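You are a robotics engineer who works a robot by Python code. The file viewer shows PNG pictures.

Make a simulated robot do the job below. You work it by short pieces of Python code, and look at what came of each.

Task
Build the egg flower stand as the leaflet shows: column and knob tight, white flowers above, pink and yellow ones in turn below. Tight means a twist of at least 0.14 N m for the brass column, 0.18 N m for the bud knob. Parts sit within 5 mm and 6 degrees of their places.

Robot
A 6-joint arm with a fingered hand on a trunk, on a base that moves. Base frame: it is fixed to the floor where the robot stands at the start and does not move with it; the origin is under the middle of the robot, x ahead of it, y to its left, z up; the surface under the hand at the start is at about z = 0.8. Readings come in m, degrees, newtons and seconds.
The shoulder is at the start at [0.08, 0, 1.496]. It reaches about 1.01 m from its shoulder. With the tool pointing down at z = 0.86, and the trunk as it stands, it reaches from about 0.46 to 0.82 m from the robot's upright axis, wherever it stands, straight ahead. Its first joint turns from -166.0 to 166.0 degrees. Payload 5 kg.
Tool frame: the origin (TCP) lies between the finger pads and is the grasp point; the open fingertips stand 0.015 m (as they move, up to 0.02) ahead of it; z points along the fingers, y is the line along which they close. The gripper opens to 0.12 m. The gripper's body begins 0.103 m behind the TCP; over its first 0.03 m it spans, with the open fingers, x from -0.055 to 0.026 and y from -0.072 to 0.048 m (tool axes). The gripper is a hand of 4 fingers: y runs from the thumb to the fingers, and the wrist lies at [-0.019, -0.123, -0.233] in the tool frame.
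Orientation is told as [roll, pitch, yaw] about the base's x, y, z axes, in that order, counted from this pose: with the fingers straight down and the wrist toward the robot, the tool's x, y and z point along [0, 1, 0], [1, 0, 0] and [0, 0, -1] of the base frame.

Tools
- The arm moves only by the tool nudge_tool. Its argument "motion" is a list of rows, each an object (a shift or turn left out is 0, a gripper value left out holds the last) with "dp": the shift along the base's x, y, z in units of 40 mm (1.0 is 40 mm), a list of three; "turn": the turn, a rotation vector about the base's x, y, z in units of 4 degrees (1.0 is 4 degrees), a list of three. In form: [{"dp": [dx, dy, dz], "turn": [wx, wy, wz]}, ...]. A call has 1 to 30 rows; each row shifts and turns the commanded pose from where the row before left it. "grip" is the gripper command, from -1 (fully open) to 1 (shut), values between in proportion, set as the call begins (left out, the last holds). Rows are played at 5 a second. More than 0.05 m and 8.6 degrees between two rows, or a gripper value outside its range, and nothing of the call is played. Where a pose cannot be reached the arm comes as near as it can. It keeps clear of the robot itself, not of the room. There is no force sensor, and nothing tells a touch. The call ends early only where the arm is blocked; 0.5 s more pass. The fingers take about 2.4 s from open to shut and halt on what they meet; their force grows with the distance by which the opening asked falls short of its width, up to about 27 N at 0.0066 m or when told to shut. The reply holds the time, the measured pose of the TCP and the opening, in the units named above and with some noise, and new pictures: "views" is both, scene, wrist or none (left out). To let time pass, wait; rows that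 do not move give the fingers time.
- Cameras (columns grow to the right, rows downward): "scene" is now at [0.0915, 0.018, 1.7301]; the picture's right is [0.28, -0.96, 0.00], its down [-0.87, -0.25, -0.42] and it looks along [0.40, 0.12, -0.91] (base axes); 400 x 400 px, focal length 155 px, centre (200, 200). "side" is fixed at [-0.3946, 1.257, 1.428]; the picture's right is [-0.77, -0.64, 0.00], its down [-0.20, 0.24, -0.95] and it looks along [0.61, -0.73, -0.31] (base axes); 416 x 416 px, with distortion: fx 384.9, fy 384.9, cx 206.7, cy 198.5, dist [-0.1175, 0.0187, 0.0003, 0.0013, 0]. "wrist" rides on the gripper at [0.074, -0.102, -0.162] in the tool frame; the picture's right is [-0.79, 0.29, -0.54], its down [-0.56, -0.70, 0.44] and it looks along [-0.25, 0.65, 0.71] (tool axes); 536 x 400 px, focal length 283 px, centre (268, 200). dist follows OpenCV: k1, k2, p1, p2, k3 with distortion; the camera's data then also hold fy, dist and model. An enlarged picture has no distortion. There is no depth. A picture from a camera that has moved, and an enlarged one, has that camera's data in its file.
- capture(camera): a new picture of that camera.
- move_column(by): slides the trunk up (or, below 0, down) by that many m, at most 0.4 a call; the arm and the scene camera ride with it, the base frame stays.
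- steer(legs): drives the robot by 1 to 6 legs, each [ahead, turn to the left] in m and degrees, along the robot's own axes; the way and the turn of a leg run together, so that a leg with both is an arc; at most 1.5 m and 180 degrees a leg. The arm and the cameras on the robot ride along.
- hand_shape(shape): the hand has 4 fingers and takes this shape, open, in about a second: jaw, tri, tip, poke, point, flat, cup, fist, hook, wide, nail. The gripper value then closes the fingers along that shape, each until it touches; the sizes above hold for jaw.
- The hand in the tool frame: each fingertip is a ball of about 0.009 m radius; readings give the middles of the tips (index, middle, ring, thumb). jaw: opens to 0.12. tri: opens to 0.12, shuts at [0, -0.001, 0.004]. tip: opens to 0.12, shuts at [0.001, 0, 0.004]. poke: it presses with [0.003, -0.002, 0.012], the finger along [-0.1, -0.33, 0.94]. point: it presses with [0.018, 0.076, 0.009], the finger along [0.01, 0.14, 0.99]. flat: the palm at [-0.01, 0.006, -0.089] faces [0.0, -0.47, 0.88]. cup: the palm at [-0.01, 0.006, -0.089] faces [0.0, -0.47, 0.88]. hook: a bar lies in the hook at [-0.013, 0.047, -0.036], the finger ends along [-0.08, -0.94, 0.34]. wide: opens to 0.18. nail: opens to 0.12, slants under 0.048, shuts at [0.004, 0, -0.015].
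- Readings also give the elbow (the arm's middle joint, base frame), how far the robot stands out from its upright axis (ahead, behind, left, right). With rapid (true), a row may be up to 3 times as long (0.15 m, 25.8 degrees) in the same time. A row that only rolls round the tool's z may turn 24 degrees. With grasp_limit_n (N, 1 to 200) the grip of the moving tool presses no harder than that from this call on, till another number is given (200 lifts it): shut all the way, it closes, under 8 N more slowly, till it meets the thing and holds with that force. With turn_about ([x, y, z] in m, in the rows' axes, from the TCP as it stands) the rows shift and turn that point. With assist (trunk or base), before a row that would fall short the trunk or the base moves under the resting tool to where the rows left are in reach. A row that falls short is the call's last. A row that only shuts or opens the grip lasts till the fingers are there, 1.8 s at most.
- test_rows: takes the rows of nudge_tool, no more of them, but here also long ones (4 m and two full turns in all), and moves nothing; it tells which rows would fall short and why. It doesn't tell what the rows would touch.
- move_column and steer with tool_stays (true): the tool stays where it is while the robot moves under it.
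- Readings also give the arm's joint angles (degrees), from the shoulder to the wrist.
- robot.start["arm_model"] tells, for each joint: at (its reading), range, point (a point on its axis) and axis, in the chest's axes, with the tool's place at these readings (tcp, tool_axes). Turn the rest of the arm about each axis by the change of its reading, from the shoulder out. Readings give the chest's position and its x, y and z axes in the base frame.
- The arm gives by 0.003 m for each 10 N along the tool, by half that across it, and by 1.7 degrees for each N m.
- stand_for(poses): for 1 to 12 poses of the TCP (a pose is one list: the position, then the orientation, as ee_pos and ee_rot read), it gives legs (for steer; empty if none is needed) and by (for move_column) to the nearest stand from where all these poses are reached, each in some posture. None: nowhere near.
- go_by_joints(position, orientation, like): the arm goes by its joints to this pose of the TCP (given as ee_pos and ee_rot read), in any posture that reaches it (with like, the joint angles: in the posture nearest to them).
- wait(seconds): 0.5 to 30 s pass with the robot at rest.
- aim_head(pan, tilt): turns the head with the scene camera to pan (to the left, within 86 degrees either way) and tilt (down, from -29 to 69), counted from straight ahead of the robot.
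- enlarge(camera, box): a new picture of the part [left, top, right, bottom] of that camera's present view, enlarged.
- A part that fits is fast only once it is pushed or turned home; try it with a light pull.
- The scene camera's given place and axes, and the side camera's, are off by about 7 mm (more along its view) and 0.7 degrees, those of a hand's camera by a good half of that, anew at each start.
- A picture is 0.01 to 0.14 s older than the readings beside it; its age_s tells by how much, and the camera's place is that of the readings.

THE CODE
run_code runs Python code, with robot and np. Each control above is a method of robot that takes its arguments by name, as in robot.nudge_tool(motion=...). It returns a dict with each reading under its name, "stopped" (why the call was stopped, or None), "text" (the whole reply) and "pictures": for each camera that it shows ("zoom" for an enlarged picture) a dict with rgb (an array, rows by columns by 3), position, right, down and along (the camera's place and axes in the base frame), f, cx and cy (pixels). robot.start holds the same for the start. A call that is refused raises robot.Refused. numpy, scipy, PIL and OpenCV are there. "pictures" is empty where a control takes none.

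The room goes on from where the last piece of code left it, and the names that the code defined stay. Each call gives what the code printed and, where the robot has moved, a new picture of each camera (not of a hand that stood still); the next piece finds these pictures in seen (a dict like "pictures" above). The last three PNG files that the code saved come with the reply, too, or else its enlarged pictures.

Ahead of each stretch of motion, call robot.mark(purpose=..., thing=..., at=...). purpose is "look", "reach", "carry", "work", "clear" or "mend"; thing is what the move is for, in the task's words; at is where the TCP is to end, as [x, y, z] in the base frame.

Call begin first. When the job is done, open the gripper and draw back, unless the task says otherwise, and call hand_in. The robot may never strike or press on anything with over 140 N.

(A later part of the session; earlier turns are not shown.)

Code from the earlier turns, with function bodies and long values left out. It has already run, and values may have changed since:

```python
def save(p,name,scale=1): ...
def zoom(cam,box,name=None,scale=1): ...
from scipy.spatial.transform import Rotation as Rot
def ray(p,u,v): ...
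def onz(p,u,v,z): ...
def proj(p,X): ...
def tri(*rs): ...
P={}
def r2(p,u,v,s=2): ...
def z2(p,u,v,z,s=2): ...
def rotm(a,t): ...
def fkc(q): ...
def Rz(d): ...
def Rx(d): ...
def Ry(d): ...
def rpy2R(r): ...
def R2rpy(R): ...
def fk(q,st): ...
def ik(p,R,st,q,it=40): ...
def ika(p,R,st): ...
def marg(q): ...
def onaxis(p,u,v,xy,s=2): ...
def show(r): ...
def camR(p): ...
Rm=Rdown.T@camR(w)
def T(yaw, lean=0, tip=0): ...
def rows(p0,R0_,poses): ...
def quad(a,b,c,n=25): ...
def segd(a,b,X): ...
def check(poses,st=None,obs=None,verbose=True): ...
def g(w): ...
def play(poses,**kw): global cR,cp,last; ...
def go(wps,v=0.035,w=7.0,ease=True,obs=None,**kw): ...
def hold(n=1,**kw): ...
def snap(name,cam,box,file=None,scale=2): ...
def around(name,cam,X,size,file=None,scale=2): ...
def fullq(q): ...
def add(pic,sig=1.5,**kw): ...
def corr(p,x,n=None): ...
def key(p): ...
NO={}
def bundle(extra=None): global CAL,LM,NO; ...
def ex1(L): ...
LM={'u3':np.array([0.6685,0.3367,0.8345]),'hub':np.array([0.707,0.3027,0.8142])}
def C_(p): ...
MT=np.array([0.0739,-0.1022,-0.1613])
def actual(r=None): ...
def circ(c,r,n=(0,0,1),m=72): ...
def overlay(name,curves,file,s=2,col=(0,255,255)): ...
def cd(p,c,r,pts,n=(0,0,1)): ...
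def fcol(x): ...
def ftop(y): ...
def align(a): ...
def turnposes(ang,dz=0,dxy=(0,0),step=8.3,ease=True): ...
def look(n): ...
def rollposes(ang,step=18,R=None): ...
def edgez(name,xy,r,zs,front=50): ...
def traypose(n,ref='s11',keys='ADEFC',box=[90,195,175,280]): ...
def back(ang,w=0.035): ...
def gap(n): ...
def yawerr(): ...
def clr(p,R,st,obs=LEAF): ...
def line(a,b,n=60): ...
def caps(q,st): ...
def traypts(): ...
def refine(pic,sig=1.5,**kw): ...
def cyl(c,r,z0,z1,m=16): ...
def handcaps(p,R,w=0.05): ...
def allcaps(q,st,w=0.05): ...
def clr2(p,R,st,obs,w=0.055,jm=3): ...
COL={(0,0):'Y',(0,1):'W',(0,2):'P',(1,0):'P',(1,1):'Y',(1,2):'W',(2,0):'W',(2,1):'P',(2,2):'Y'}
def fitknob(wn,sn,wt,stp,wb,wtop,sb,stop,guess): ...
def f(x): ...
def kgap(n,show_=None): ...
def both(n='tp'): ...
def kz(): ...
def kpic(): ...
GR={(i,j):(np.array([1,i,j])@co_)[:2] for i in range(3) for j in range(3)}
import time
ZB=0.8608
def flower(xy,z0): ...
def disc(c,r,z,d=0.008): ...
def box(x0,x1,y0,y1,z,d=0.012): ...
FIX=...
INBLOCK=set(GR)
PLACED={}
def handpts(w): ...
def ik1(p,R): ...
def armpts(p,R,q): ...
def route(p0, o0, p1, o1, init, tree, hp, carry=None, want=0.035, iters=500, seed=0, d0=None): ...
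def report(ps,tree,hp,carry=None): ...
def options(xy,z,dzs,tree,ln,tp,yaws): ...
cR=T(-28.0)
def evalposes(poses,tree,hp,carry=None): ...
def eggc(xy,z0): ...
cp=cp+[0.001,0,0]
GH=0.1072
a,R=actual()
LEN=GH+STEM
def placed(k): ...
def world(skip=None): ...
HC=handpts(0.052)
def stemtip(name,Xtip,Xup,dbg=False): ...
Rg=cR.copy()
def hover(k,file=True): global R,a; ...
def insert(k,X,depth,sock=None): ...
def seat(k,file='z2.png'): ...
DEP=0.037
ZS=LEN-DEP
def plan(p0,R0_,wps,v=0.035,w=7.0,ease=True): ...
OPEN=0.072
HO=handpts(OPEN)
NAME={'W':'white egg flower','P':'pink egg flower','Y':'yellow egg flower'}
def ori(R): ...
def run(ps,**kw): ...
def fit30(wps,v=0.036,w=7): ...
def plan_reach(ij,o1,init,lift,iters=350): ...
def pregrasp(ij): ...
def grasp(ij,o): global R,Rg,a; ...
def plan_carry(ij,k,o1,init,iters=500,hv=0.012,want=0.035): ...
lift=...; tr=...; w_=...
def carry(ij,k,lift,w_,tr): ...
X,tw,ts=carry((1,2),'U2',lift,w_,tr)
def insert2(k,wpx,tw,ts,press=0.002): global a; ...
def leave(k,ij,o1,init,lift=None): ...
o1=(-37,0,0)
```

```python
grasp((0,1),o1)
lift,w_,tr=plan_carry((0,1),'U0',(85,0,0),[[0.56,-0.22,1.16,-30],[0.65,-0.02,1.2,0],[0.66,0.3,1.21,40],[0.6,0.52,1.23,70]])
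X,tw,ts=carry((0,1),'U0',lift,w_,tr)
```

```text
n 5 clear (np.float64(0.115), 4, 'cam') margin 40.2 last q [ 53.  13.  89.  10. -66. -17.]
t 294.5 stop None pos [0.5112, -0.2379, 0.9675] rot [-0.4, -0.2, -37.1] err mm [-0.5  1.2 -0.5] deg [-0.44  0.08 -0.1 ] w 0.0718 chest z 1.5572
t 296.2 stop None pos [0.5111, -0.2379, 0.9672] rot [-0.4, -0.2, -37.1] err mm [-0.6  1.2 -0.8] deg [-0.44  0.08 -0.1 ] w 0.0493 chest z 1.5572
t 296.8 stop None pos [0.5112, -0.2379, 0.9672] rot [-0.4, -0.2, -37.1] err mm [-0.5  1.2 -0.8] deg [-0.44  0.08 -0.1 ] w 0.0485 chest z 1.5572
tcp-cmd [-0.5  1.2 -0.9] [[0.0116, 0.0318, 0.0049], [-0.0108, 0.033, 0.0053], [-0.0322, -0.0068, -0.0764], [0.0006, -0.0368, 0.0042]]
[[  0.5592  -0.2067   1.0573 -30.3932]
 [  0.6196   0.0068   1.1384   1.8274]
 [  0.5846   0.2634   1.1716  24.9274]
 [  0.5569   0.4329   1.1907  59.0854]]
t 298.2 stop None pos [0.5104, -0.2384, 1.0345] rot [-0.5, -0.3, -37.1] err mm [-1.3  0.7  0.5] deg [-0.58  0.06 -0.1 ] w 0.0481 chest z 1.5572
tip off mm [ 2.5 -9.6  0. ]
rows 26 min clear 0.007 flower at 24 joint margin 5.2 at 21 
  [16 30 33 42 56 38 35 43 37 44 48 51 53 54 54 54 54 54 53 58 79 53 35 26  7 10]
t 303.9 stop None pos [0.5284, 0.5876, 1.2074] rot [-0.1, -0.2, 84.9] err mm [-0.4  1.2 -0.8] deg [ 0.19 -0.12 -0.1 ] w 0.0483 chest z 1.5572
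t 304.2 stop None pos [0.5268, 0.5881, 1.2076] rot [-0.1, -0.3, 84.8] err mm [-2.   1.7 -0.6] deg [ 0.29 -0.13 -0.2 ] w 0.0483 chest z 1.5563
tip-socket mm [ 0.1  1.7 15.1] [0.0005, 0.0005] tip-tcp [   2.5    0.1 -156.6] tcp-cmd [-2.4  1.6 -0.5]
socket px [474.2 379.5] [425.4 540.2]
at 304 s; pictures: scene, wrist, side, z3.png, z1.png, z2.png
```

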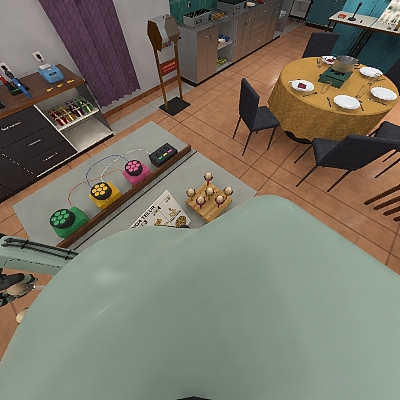

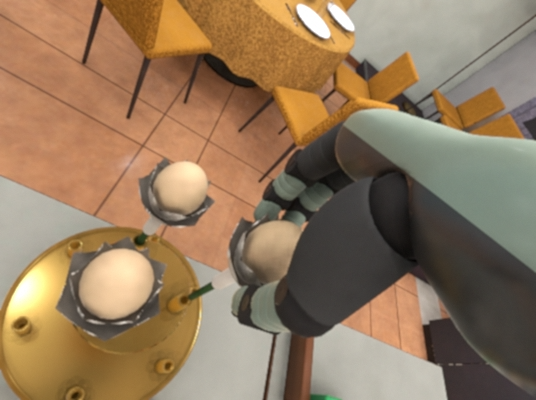

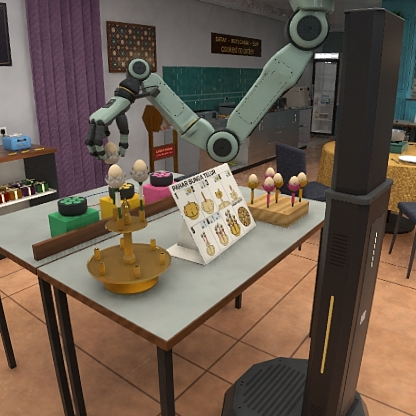

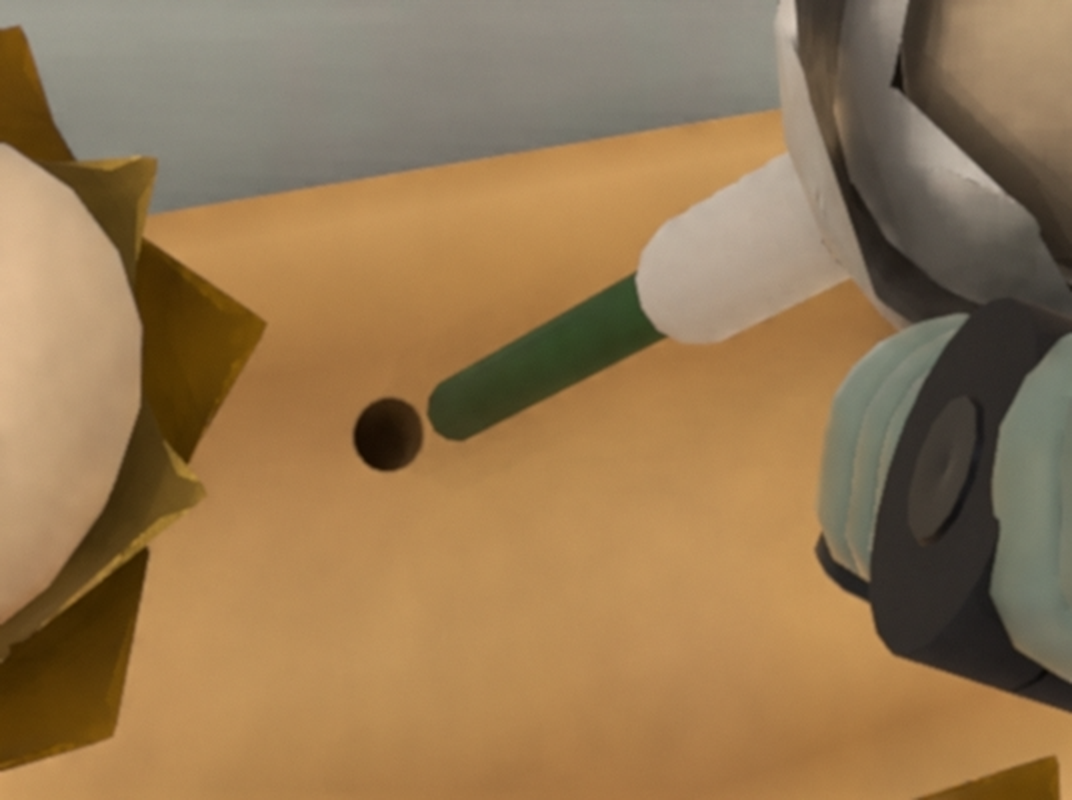

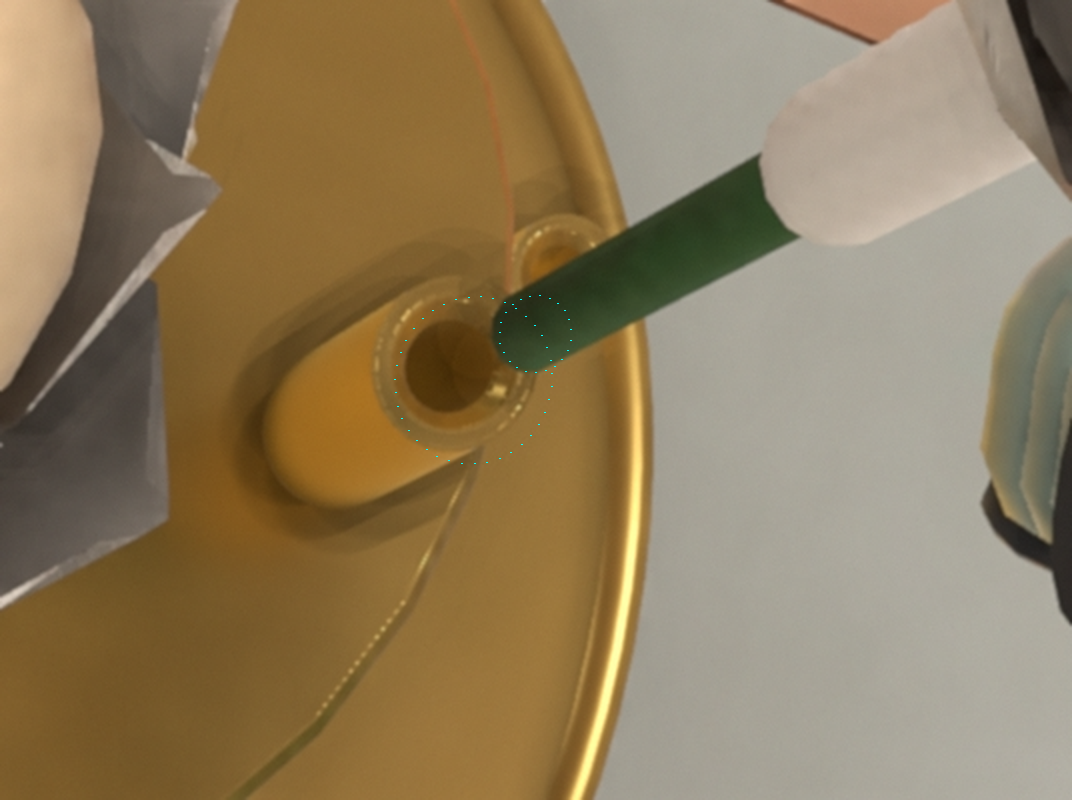

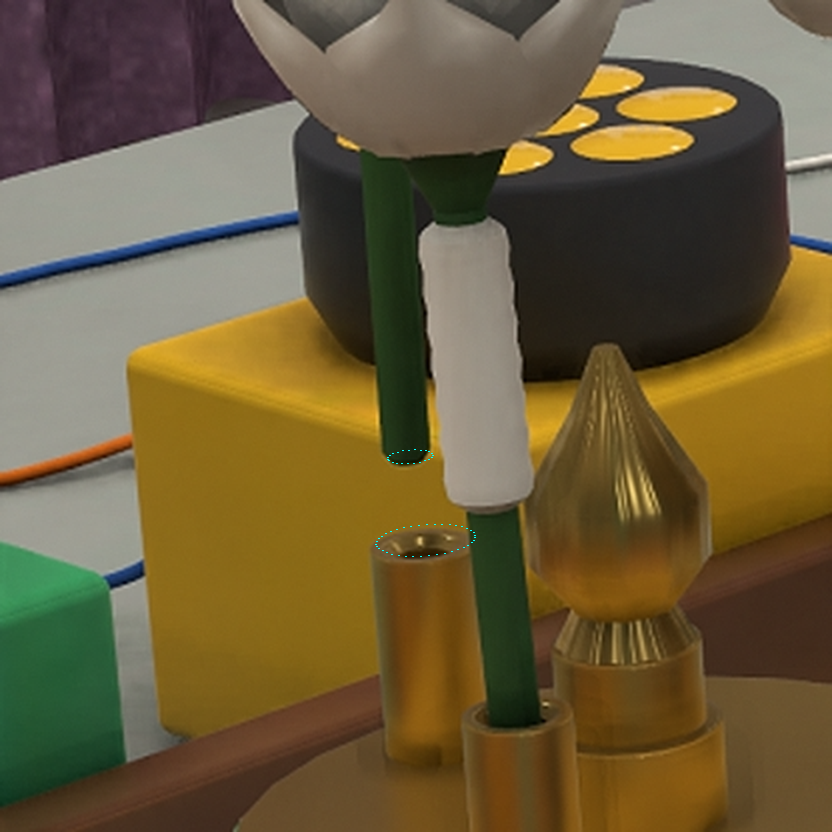

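```python
import inspect
print(cp, ori(cR), PLACED, INBLOCK)
```

```text
[0.5288 0.5864 1.2082] (np.float64(85.0), np.float64(-0.0), np.float64(-0.0)) {'U1': 'W', 'U2': 'W'} {(2, 1), (0, 0), (1, 1), (0, 2), (2, 2), (1, 0)}
at 304 s; pictures: none, as the robot has not moved
```

```python
h=insert2('U0',(455,364),tw,ts,press=0.001)
PLACED['U0']='W'
```

```text
refine [ 0.0012  0.001   0.     -0.0803  0.0996 -0.0591] [0.1 0.1]
tip-socket [ 2.2  0.8 14.6] [0.0001, 0.0001] tip in tool [ -1.7  -0.1 157.6] tcp(pic)-cmd [-0.7  0.8 -0.1]
tilt fix 1.17
t 306.7 stop None pos [0.529, 0.5873, 1.1573] rot [0.8, 0.2, 84.8] err mm [-0.5  0.6  1.7] deg [ 0.27 -0.28 -0.2 ] w 0.0477 chest z 1.5567
tcp-cmd [-0.9  0.6  1.6] tcp above socket 0.1212 [[0.0106, 0.0309, 0.0054], [-0.0108, 0.033, 0.0053], [-0.033, -0.0053, -0.0773], [0.0004, -0.036, 0.0045]]
sleeve above socket 0.03219999999999995 -> depth 0.0383
at 307 s; pictures: scene, wrist, side, z2.png
```

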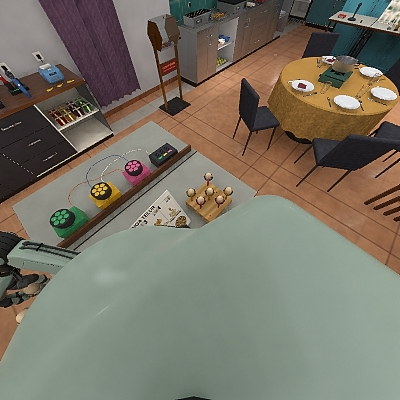

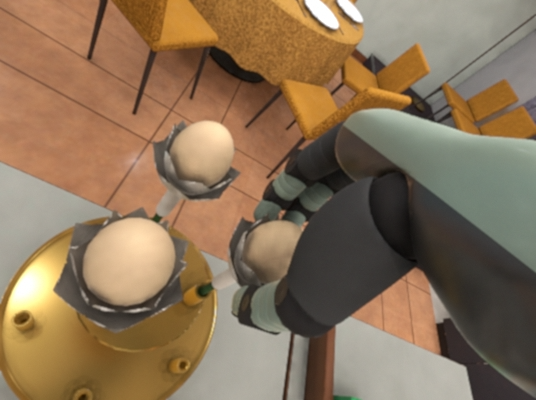

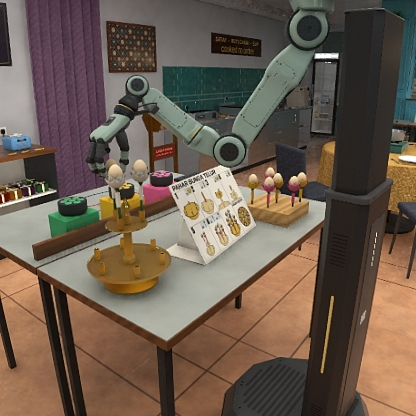

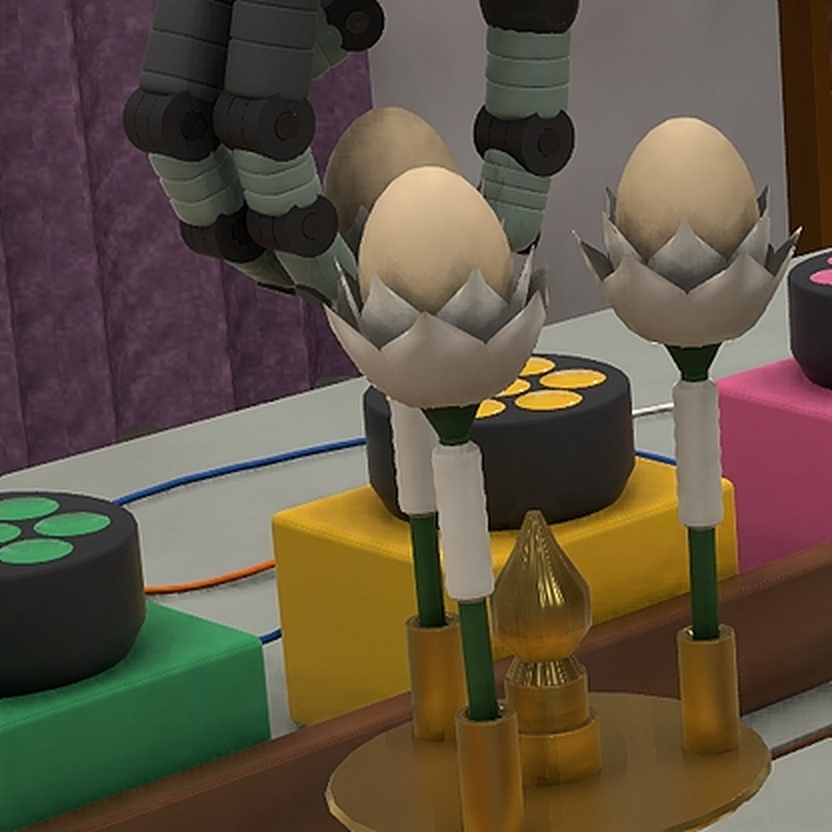

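```python
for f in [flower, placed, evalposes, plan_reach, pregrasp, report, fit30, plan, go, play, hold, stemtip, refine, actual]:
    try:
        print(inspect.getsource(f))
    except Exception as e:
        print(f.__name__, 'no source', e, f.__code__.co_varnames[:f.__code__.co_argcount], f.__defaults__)
print(type(HO), np.shape(HO) if not isinstance(HO,tuple) else [np.shape(x) for x in HO], OPEN, LEN, ZS, DEP, GH, LM)
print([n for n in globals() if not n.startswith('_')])
```

```text
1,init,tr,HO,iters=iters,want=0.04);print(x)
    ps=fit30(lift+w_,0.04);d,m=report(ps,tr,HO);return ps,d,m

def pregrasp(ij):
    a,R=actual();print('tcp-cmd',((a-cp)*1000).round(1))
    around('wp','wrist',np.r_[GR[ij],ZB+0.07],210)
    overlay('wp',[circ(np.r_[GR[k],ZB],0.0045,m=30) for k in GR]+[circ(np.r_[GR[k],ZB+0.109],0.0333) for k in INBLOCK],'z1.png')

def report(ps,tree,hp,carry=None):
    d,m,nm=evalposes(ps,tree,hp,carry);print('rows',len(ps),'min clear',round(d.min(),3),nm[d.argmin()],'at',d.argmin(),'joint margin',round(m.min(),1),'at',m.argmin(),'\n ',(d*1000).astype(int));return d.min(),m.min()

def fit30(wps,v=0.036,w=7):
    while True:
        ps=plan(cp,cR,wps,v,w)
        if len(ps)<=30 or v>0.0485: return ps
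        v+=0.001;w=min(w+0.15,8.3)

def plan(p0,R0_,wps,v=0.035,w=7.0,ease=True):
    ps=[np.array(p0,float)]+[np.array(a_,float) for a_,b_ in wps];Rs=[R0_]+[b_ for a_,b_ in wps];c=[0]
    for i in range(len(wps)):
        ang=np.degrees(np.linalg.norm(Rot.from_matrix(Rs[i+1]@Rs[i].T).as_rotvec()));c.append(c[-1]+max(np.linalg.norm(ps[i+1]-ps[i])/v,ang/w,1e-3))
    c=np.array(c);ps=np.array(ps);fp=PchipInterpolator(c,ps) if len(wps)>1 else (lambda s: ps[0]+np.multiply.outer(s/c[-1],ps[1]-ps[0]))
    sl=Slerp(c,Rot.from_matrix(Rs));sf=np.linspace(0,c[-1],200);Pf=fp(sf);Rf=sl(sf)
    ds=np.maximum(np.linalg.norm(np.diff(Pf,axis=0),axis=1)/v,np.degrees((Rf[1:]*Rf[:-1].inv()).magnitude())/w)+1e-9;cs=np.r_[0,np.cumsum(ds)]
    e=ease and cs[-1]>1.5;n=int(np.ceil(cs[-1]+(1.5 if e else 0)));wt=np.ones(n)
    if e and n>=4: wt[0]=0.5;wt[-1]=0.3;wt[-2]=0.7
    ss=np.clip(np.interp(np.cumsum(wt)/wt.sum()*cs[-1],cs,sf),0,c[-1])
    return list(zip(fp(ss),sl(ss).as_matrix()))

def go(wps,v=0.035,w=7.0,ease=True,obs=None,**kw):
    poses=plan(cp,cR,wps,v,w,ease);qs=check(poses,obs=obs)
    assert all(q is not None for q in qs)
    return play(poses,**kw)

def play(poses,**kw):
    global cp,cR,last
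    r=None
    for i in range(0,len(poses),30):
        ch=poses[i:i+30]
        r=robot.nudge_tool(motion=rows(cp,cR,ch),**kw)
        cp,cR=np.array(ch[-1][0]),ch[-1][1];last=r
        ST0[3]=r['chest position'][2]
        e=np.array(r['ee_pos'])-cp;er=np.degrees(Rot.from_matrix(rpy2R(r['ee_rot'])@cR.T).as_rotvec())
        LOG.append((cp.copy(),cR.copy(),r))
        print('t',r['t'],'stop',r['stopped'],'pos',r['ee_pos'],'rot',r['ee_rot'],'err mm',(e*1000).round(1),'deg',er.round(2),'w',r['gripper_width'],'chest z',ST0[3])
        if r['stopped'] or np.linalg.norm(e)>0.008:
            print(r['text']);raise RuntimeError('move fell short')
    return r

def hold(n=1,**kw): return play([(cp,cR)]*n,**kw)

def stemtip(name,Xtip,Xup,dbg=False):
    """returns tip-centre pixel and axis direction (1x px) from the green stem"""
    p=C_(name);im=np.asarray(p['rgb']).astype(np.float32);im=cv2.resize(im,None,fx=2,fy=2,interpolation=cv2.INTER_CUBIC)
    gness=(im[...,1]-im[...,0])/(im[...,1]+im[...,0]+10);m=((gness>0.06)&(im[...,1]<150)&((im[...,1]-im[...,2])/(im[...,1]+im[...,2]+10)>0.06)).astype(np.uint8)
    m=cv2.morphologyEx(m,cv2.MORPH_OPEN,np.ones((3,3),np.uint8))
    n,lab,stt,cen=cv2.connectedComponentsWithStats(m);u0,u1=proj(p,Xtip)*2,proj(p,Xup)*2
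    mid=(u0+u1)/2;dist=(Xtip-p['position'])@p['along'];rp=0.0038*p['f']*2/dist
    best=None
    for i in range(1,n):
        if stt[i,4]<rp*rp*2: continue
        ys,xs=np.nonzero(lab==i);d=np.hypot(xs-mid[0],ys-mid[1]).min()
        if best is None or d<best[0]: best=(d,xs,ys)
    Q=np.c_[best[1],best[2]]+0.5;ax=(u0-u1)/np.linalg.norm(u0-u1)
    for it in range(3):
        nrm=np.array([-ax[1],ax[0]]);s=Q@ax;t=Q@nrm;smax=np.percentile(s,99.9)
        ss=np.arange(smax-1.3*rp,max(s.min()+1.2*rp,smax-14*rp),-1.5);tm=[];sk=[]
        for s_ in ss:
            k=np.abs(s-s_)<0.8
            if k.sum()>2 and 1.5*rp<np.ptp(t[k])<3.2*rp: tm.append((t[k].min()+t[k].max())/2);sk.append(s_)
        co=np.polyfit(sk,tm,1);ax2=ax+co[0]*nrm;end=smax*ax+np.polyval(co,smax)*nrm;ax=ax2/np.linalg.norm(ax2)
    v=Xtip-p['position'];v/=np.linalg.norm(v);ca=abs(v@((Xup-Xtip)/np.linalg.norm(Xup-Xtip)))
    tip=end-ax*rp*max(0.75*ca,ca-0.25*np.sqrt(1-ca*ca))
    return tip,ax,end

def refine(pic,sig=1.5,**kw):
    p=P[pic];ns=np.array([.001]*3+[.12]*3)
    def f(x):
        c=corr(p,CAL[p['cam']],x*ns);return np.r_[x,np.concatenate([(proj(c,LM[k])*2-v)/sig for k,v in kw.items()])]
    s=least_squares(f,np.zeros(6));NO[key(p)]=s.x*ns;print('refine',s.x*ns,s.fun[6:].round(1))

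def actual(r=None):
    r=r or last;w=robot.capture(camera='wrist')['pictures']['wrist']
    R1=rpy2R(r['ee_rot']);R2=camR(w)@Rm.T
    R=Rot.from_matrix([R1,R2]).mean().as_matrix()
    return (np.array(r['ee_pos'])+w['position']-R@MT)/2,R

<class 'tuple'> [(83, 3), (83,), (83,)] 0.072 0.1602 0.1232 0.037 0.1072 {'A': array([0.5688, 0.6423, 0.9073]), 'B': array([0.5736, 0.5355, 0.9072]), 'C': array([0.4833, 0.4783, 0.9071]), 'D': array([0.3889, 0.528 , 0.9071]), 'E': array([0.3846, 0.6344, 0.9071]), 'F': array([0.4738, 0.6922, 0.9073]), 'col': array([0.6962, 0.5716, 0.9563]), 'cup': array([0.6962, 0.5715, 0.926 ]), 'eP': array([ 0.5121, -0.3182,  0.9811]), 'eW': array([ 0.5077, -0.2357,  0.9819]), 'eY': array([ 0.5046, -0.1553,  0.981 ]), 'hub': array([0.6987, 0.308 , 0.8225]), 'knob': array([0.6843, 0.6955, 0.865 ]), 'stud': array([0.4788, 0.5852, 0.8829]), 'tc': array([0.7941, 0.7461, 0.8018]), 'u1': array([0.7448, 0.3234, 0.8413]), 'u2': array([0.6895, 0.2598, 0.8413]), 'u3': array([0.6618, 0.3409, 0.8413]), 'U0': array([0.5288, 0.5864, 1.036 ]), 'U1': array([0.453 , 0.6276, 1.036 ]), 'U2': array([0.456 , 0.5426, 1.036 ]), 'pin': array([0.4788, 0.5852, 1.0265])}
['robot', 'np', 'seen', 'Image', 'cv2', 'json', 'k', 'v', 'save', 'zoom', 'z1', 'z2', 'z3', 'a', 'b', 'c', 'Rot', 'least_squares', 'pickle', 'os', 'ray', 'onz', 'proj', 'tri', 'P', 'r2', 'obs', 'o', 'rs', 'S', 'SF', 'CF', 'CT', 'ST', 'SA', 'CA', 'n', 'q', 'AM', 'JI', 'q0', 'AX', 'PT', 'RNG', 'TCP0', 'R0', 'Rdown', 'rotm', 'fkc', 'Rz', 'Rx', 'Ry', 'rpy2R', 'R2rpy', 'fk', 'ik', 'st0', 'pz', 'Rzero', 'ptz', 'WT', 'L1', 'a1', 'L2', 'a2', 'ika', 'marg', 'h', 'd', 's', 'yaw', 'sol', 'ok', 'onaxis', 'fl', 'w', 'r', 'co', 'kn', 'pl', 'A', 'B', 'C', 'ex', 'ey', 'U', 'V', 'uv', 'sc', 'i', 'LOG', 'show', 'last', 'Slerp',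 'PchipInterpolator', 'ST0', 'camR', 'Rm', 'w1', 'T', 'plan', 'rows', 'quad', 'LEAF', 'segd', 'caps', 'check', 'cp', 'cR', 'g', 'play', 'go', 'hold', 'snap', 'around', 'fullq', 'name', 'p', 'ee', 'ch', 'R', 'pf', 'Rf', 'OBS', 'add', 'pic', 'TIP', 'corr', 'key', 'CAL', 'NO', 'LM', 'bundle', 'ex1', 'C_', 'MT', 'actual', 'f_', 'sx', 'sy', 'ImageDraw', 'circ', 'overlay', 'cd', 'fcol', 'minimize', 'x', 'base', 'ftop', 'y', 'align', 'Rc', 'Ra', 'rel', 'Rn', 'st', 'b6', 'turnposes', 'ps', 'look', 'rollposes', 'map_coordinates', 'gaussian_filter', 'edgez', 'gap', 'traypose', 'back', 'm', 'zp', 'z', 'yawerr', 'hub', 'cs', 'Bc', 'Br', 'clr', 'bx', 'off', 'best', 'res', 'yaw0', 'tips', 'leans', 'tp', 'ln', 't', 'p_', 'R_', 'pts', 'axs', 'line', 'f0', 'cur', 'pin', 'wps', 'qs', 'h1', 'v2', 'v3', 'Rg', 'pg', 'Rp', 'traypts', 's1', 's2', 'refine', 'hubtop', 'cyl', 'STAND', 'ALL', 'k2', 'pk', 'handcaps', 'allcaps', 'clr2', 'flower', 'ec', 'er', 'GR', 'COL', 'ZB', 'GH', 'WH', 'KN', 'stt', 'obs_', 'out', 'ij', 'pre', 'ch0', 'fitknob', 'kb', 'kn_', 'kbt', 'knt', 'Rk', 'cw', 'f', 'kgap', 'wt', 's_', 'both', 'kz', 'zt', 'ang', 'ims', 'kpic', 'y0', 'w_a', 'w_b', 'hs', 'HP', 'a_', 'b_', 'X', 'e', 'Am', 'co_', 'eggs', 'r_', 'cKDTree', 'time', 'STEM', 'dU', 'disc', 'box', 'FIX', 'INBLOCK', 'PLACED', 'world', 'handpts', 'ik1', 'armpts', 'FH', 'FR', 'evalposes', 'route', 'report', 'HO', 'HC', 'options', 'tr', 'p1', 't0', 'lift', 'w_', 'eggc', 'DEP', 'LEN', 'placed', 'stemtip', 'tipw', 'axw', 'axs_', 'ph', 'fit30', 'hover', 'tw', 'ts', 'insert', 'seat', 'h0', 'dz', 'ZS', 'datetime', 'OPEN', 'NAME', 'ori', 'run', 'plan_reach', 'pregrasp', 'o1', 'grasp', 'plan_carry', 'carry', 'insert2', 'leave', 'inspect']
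at 307 s; pictures: none, as the robot has not moved
```

```python
t0=time.time()
ang={k:np.degrees(np.arctan2(*(LM[k][:2]-np.array([0.4788,0.5852]))[::-1])) for k in 'ABCDEF'};print(ang)
sv=dict(PLACED)
RES={}
for k in 'ABCDEF':
    PLACED.update({j:'P' for j in 'ABCDEF'});tr=world(k)
    PLACED.clear();PLACED.update(sv)
    for ln,tp in [(0,0),(-10,0),(-20,0),(10,0),(20,0),(35,0),(0,15),(0,-15)]:
        o=options(LM[k][:2],LM[k][2]+0.122,[0,0.026,0.052],tr,ln,tp,range(-180,180,10))
        RES[k,ln,tp]=o
        o=[x for x in o if x[1]>=3]
        print(k,ln,tp,o)
print(time.time()-t0)
```

```text
{'A': np.float64(32.39315116848402), 'B': np.float64(-27.649437450024127), 'C': np.float64(-87.56488128086087), 'D': np.float64(-147.5211278541749), 'E': np.float64(152.40486240127072), 'F': np.float64(92.69919880873398)}
A 0 0 [(110, 3, 19), (120, 9, 16), (130, 11, 13), (140, 11, 11)]
A -10 0 [(100, 10, 20), (110, 17, 17), (120, 19, 10)]
A -20 0 [(80, 7, 25), (90, 15, 21), (100, 18, 13)]
A 10 0 [(-20, 3, 12)]
A 20 0 [(-30, 17, 8), (-20, 17, 10), (-10, 15, 14), (0, 4, 18)]
A 35 0 [(0, 16, 16), (10, 12, 20)]
A 0 15 [(120, 6, 19), (130, 9, 6)]
A 0 -15 [(110, 3, 16), (120, 7, 14), (130, 5, 12), (140, 3, 10), (150, 4, 8)]
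B 0 0 [(60, 5, 27)]
B -10 0 [(0, 3, 25), (40, 7, 30), (50, 21, 28), (60, 19, 25), (70, 14, 21), (80, 8, 18)]
B -20 0 [(20, 5, 25), (30, 16, 28), (40, 17, 31), (50, 21, 27), (60, 21, 23), (70, 16, 19), (80, 13, 15), (90, 12, 11)]
B 10 0 []
B 20 0 []
B 35 0 [(160, 5, 3)]
B 0 15 [(50, 6, 20), (60, 3, 24)]
B 0 -15 [(10, 4, 14), (20, 9, 15), (30, 13, 16), (40, 6, 16), (60, 8, 15), (70, 3, 14)]
C 0 0 [(-10, 5, 13), (0, 10, 13), (10, 12, 12), (20, 11, 11), (30, 12, 11), (40, 7, 12)]
C -10 0 [(-30, 5, 10), (-20, 12, 12), (-10, 19, 11), (0, 18, 9), (10, 14, 9), (20, 11, 9), (30, 12, 10), (40, 10, 12), (50, 9, 16), (60, 11, 19)]
C -20 0 [(-40, 9, 12), (-30, 16, 9), (-20, 17, 7), (-10, 21, 6), (0, 21, 5), (10, 16, 5), (20, 13, 7), (30, 12, 10), (40, 9, 14), (50, 8, 18), (60, 11, 17), (70, 12, 12), (80, 5, 7)]
C 10 0 []
C 20 0 []
C 35 0 [(140, 5, 9), (150, 10, 3)]
C 0 15 [(-10, 3, 10), (0, 8, 7), (10, 11, 5)]
C 0 -15 [(0, 7, 5), (10, 5, 7), (30, 4, 9)]
D 0 0 []
D -10 0 []
D -20 0 [(-40, 12, 3), (-30, 13, 9), (-20, 4, 7)]
D 10 0 [(120, 3, 8)]
D 20 0 [(70, 5, 5), (80, 8, 4), (90, 10, 5), (100, 12, 6), (110, 14, 8), (120, 17, 11), (130, 17, 11), (140, 18, 5)]
D 35 0 [(40, 5, 10), (50, 9, 9), (60, 7, 7), (70, 5, 5), (130, 22, 4), (140, 19, 9), (150, 16, 10), (160, 15, 3)]
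D 0 15 []
D 0 -15 []
E 0 0 []
E -10 0 []
E -20 0 [(-40, 5, 3)]
E 10 0 [(100, 3, 20)]
E 20 0 [(50, 4, 14), (60, 10, 14), (70, 15, 14), (80, 17, 14), (90, 16, 14), (100, 16, 15), (110, 16, 17), (120, 4, 19)]
E 35 0 [(20, 3, 7), (30, 9, 12), (40, 13, 14), (50, 15, 13), (60, 20, 12), (70, 22, 11), (80, 19, 11), (90, 16, 10), (100, 15, 10), (110, 14, 10), (120, 15, 12), (130, 13, 14)]
E 0 15 []
E 0 -15 []
F 0 0 []
F -10 0 [(120, 3, 14)]
F -20 0 []
F 10 0 []
F 20 0 [(-20, 13, 4), (-10, 14, 7), (0, 16, 11), (10, 17, 15), (20, 18, 20), (30, 16, 24), (40, 8, 24)]
F 35 0 [(0, 21, 9), (10, 22, 13), (20, 18, 17), (30, 16, 22), (40, 14, 22), (50, 10, 21), (60, 5, 20)]
F 0 15 []
F 0 -15 [(130, 4, 10), (140, 8, 8), (150, 13, 6), (160, 7, 4)]
7.333956241607666
at 307 s; pictures: none, as the robot has not moved
```

```python
svb=set(INBLOCK)
def pickopts(ij,ln,inb):
    INBLOCK.clear();INBLOCK.update(inb);tr=world(ij);INBLOCK.clear();INBLOCK.update(svb)
    return [x for x in options(GR[ij],ZB+GH,[0,0.03,0.062],tr,ln,0,range(-90,100,10)) if x[1]>=8]
inb=set(svb)
for ij in sorted(inb):
    for ln in (-10,20): print(ij,COL[ij],ln,pickopts(ij,ln,inb))
print()
seq=[((0,0),-10),((1,0),-10),((1,1),20),((0,2),20),((2,2),20),((2,1),-10)]
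for ij,ln in seq:
    print(ij,COL[ij],ln,pickopts(ij,ln,inb));inb.discard(ij)
```

```text
(0, 0) Y -10 [(-90, 19, 18), (-80, 19, 16), (-70, 21, 15), (-60, 24, 15), (-50, 20, 16), (-40, 12, 17), (40, 9, 4)]
(0, 0) Y 20 [(-90, 36, 12), (-80, 27, 17), (-70, 12, 23), (-50, 15, 22), (-40, 13, 19), (40, 8, 20), (50, 15, 14), (60, 22, 9), (70, 27, 4)]
(0, 2) P -10 [(-90, 45, 31), (-80, 38, 29), (-70, 32, 28), (-60, 28, 28), (-50, 26, 28), (-40, 26, 28), (-30, 28, 29), (-20, 32, 30), (-10, 38, 27), (0, 44, 16)]
(0, 2) P 20 [(-90, 47, 28), (-80, 40, 33), (-70, 34, 37), (-60, 30, 37), (-50, 27, 34), (-40, 26, 31), (-30, 26, 30), (-20, 28, 28), (-10, 32, 28), (0, 38, 28), (10, 45, 28), (20, 53, 29), (30, 61, 29), (40, 68, 25), (50, 68, 19)]
(1, 0) P -10 []
(1, 0) P 20 []
(1, 1) Y -10 [(-50, 9, 16), (-40, 12, 16)]
(1, 1) Y 20 [(-50, 8, 18), (-40, 13, 16), (40, 8, 14)]
(2, 1) P -10 []
(2, 1) P 20 []
(2, 2) Y -10 [(-50, 9, 15), (-40, 17, 15), (-30, 25, 15), (-20, 33, 16), (-10, 40, 16), (0, 38, 15), (10, 30, 11), (20, 25, 9)]
(2, 2) Y 20 [(-50, 8, 17), (-40, 15, 16), (-30, 22, 15), (-20, 29, 15), (-10, 37, 15), (0, 30, 14), (10, 23, 15), (20, 19, 15), (30, 17, 15), (40, 8, 11)]

(0, 0) Y -10 [(-90, 19, 18), (-80, 19, 16), (-70, 21, 15), (-60, 24, 15), (-50, 20, 16), (-40, 12, 17), (40, 9, 4)]
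(1, 0) P -10 [(-30, 10, 12), (-20, 13, 14), (-10, 17, 16), (0, 19, 14), (10, 19, 9), (20, 21, 5)]
(1, 1) Y 20 [(-90, 31, 20), (-80, 24, 25), (-70, 20, 23), (-60, 18, 20), (-50, 19, 18), (-40, 13, 16), (40, 8, 14), (50, 15, 9), (60, 22, 4)]
(0, 2) P 20 [(-90, 89, 28), (-80, 89, 33), (-70, 89, 37), (-60, 89, 37), (-50, 89, 34), (-40, 89, 31), (-30, 83, 30), (-20, 79, 28), (-10, 75, 28), (0, 72, 28), (10, 71, 28), (20, 72, 29), (30, 73, 29), (40, 76, 25), (50, 72, 19)]
(2, 2) Y 20 [(-50, 8, 17), (-40, 15, 16), (-30, 22, 15), (-20, 29, 15), (-10, 37, 15), (0, 44, 14), (10, 36, 15), (20, 27, 15), (30, 17, 15), (40, 8, 11)]
(2, 1) P -10 [(-90, 90, 10), (-80, 90, 10), (-70, 90, 10), (-60, 91, 11), (-50, 90, 11), (-40, 90, 12), (-30, 91, 13), (-20, 90, 13), (-10, 91, 14), (0, 90, 10), (10, 90, 5)]
at 307 s; pictures: none, as the robot has not moved
```

```python
import itertools,functools
@functools.lru_cache(None)
def po(ij,ln,inb):
    o=[x for x in pickopts(ij,ln,set(inb)) if x[2]>=9 and -60<=x[0]<=40]
    if not o: return (None,0,0)
    return max(o,key=lambda x:(min(x[1],24),-abs(x[0]+0)))
Ys=[k for k in svb if COL[k]=='Y'];Ps=[k for k in svb if COL[k]=='P'];res=[]
for la in (-10,20):
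  for py in itertools.permutations(Ys):
    for pp in itertools.permutations(Ps):
        order=[py[0],pp[0],py[1],pp[1],py[2],pp[2]];lns=[-10,la,20,20,20,-10];inb=set(svb);oo=[]
        for ij,ln in zip(order,lns):
            oo.append((ij,ln)+po(ij,ln,frozenset(inb)));inb.discard(ij)
        res.append((min(min(x[3],24) for x in oo),-sum(abs(x[2] or 0) for x in oo),oo))
res.sort(key=lambda x:x[:2],reverse=True)
for x in res[:8]: print(x)
```

```text
(24, -120, [((0, 0), -10, -60, 24, 15), ((0, 2), -10, 0, 44, 16), ((2, 2), 20, 0, 30, 14), ((1, 0), 20, 0, 37, 9), ((1, 1), 20, -60, 28, 20), ((2, 1), -10, 0, 90, 10)])
(24, -120, [((0, 0), -10, -60, 24, 15), ((0, 2), 20, 0, 38, 28), ((2, 2), 20, 0, 30, 14), ((1, 0), 20, 0, 37, 9), ((1, 1), 20, -60, 28, 20), ((2, 1), -10, 0, 90, 10)])
(24, -120, [((0, 0), -10, -60, 24, 15), ((1, 0), 20, 0, 37, 9), ((2, 2), 20, 0, 30, 14), ((0, 2), 20, 0, 38, 28), ((1, 1), 20, -60, 28, 20), ((2, 1), -10, 0, 90, 10)])
(19, -110, [((0, 0), -10, -60, 24, 15), ((1, 0), -10, 0, 19, 14), ((1, 1), 20, -50, 19, 18), ((0, 2), 20, 0, 72, 28), ((2, 2), 20, 0, 44, 14), ((2, 1), -10, 0, 90, 10)])
(19, -110, [((0, 0), -10, -60, 24, 15), ((1, 0), -10, 0, 19, 14), ((1, 1), 20, -50, 19, 18), ((2, 1), 20, 0, 37, 11), ((2, 2), 20, 0, 66, 14), ((0, 2), -10, 0, 91, 16)])
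(19, -110, [((0, 0), -10, -60, 24, 15), ((1, 0), 20, 0, 37, 9), ((1, 1), 20, -50, 19, 18), ((0, 2), 20, 0, 72, 28), ((2, 2), 20, 0, 44, 14), ((2, 1), -10, 0, 90, 10)])
(19, -110, [((0, 0), -10, -60, 24, 15), ((1, 0), 20, 0, 37, 9), ((1, 1), 20, -50, 19, 18), ((2, 1), 20, 0, 37, 11), ((2, 2), 20, 0, 66, 14), ((0, 2), -10, 0, 91, 16)])
(19, -120, [((0, 0), -10, -60, 24, 15), ((1, 0), -10, 0, 19, 14), ((2, 2), 20, 0, 30, 14), ((0, 2), 20, 0, 38, 28), ((1, 1), 20, -60, 28, 20), ((2, 1), -10, 0, 90, 10)])
at 307 s; pictures: none, as the robot has not moved
```

```python
o1=(-55,-10,0)
leave('U0',(0,0),o1,[[0.56,0.44,1.22,50],[0.57,0.2,1.18,0],[0.53,-0.07,1.13,-42]])
```

```text
[[  0.5537   0.5689   1.2365  70.3061]
 [  0.5723   0.3491   1.2027  10.6064]
 [  0.5262  -0.0513   1.1095 -40.6534]]
rows 28 min clear 0.006 m1 at 0 joint margin 4.4 at 2 
  [  6  29  37  41  41  43  51  65  84 100 100 100 100 100 100 100  97  92  86  73  60  48  39  47  69  44  33  32]
t 308.4 stop None pos [0.5294, 0.5866, 1.1549] rot [0.9, 0.2, 84.8] err mm [-0.1 -0.1 -0.7] deg [ 0.28 -0.18 -0.2 ] w 0.0723 chest z 1.5566
t 314.6 stop None pos [0.5065, -0.1568, 1.0312] rot [9.9, 0.0, -55.2] err mm [-1.5 -0.1  1.2] deg [-0.06  0.08 -0.2 ] w 0.0722 chest z 1.5566
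tcp-cmd [-1.6 -0.4  0.9]
tcp-cmd [-1.6 -0.4  0.9] tcp above socket -0.0051 [[0.0117, 0.0442, 0.006], [-0.0112, 0.0457, 0.0053], [-0.0326, -0.0082, -0.0656], [-0.0001, -0.0472, 0.0041]]
sleeve above socket 0.03199999999999995 -> depth 0.0385
at 315 s; pictures: scene, wrist, side, z1.png, z2.png
```

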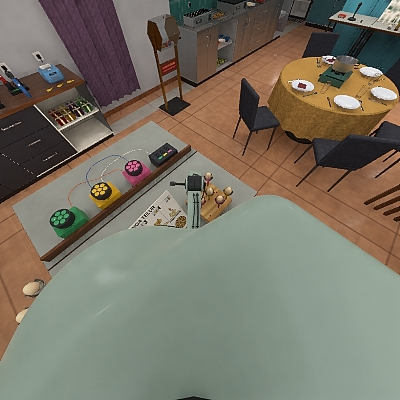

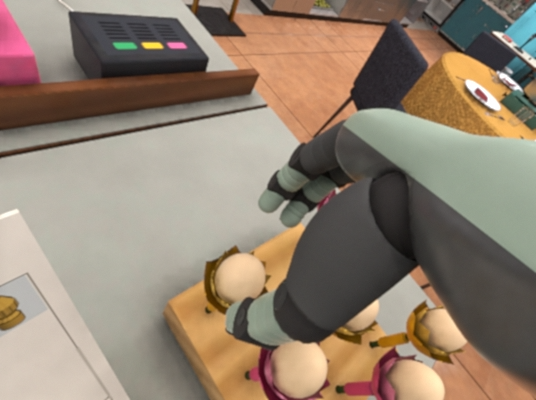

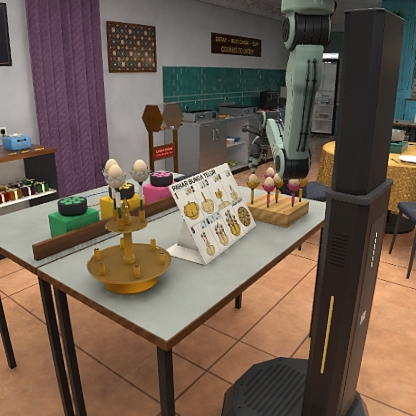

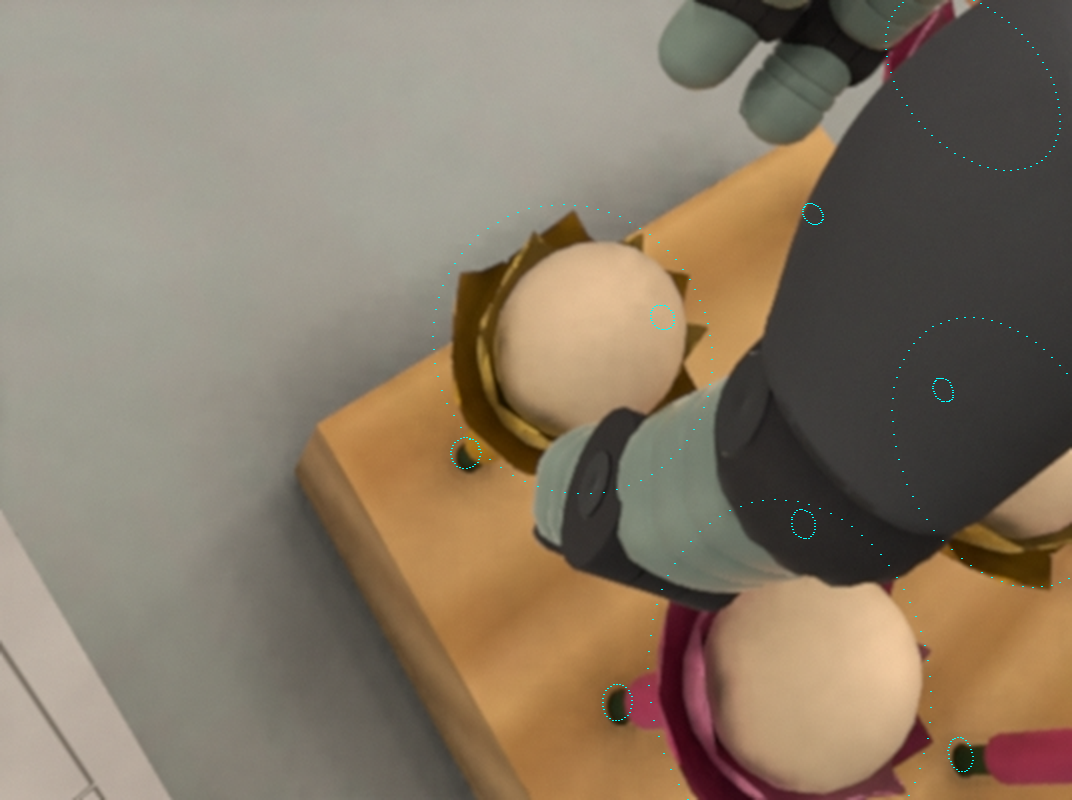

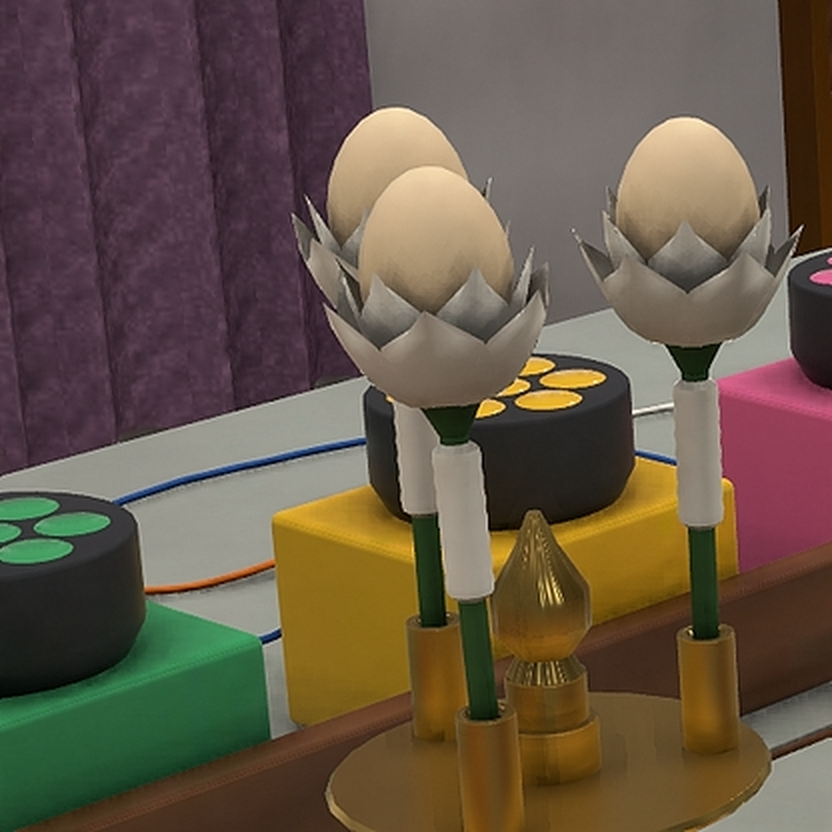

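```python
grasp((0,0),o1)
```

```text
n 5 clear (np.float64(0.088), 4, 'cam') margin 37.6 last q [ 47.   2. 102.   3. -66.  12.]
t 315.8 stop None pos [0.5068, -0.1558, 0.9679] rot [9.8, 0.0, -55.1] err mm [-0.6  1.3 -0. ] deg [-0.11  0.16 -0.1 ] w 0.0722 chest z 1.5566
t 317.1 stop None pos [0.5069, -0.156, 0.9681] rot [9.8, -0.1, -55.1] err mm [-0.5  1.1  0.2] deg [-0.2   0.11 -0.1 ] w 0.0522 chest z 1.5566
t 317.9 stop None pos [0.5069, -0.1559, 0.9682] rot [9.8, -0.1, -55.1] err mm [-0.5  1.2  0.3] deg [-0.2   0.11 -0.1 ] w 0.0512 chest z 1.5566
tcp-cmd [-1.   0.6  0.3] [[0.0108, 0.033, 0.0041], [-0.0106, 0.0319, 0.0045], [-0.0327, -0.0067, -0.0752], [0.0002, -0.0382, 0.0029]]
at 318 s; pictures: scene, wrist, side, z1.png
```

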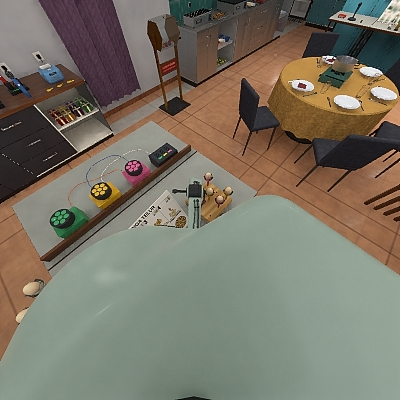

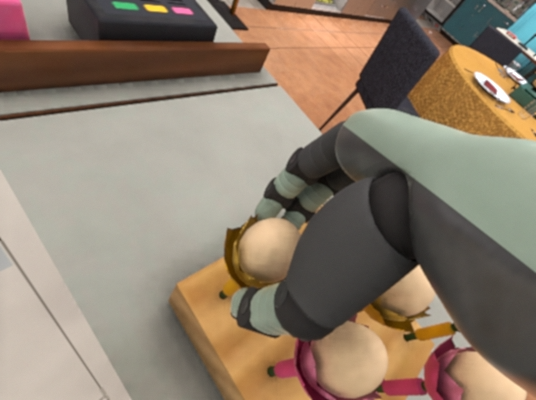

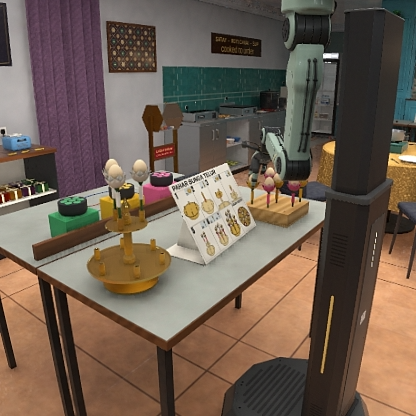

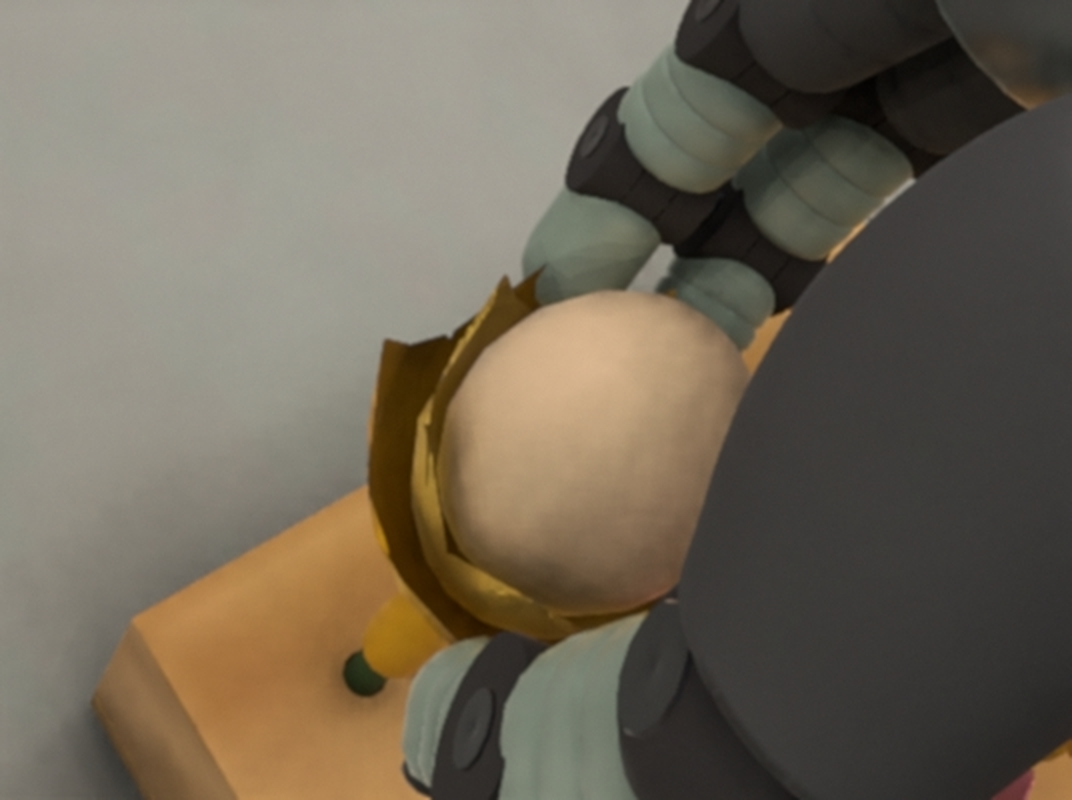

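```python
lift,w_,tr=plan_carry((0,0),'B',(55,-10,0),[[0.57,-0.17,1.13,-48],[0.65,-0.02,1.17,-20],[0.66,0.28,1.16,20],[0.62,0.48,1.11,48]],iters=700)
ps=plan(lift[-1][0],lift[-1][1],w_,0.038,7);report(ps,tr,HC,Rg)
```

```text
[[  0.579   -0.1074   1.0998 -36.0399]
 [  0.6206  -0.0054   1.1449  -0.0888]
 [  0.6115   0.3023   1.1168  43.879 ]
 [  0.608    0.3341   1.1125  48.9194]]
rows 25 min clear 0.01 flower at 24 joint margin 11.6 at 12 
  [20 42 48 37 34 36 36 42 41 41 47 52 57 62 65 66 67 67 66 64 64 58 30 10 10]
at 318 s; pictures: none, as the robot has not moved
```

```python
around('lf','side',np.array([0.55,0.18,0.93]),130)
m_=(FIX[:,1]<0.42)&(FIX[:,1]>-0.08)&(FIX[:,0]<0.75)&(FIX[:,2]>0.81)
print(m_.sum(),FIX[m_].min(0),FIX[m_].max(0))
pp=np.array([p for p,_ in ps])
overlay('lf',[FIX[m_][::3],pp-[0,0,0.16]],'z1.png')
around('lf2','scene',np.array([0.55,0.12,0.93]),90)
overlay('lf2',[FIX[m_][::3],pp-[0,0,0.16]],'z2.png')
```

```text
2893 [ 0.3718 -0.0723  0.81  ] [0.6193 0.373  1.066 ]
at 318 s; pictures: z1.png, z2.png
```

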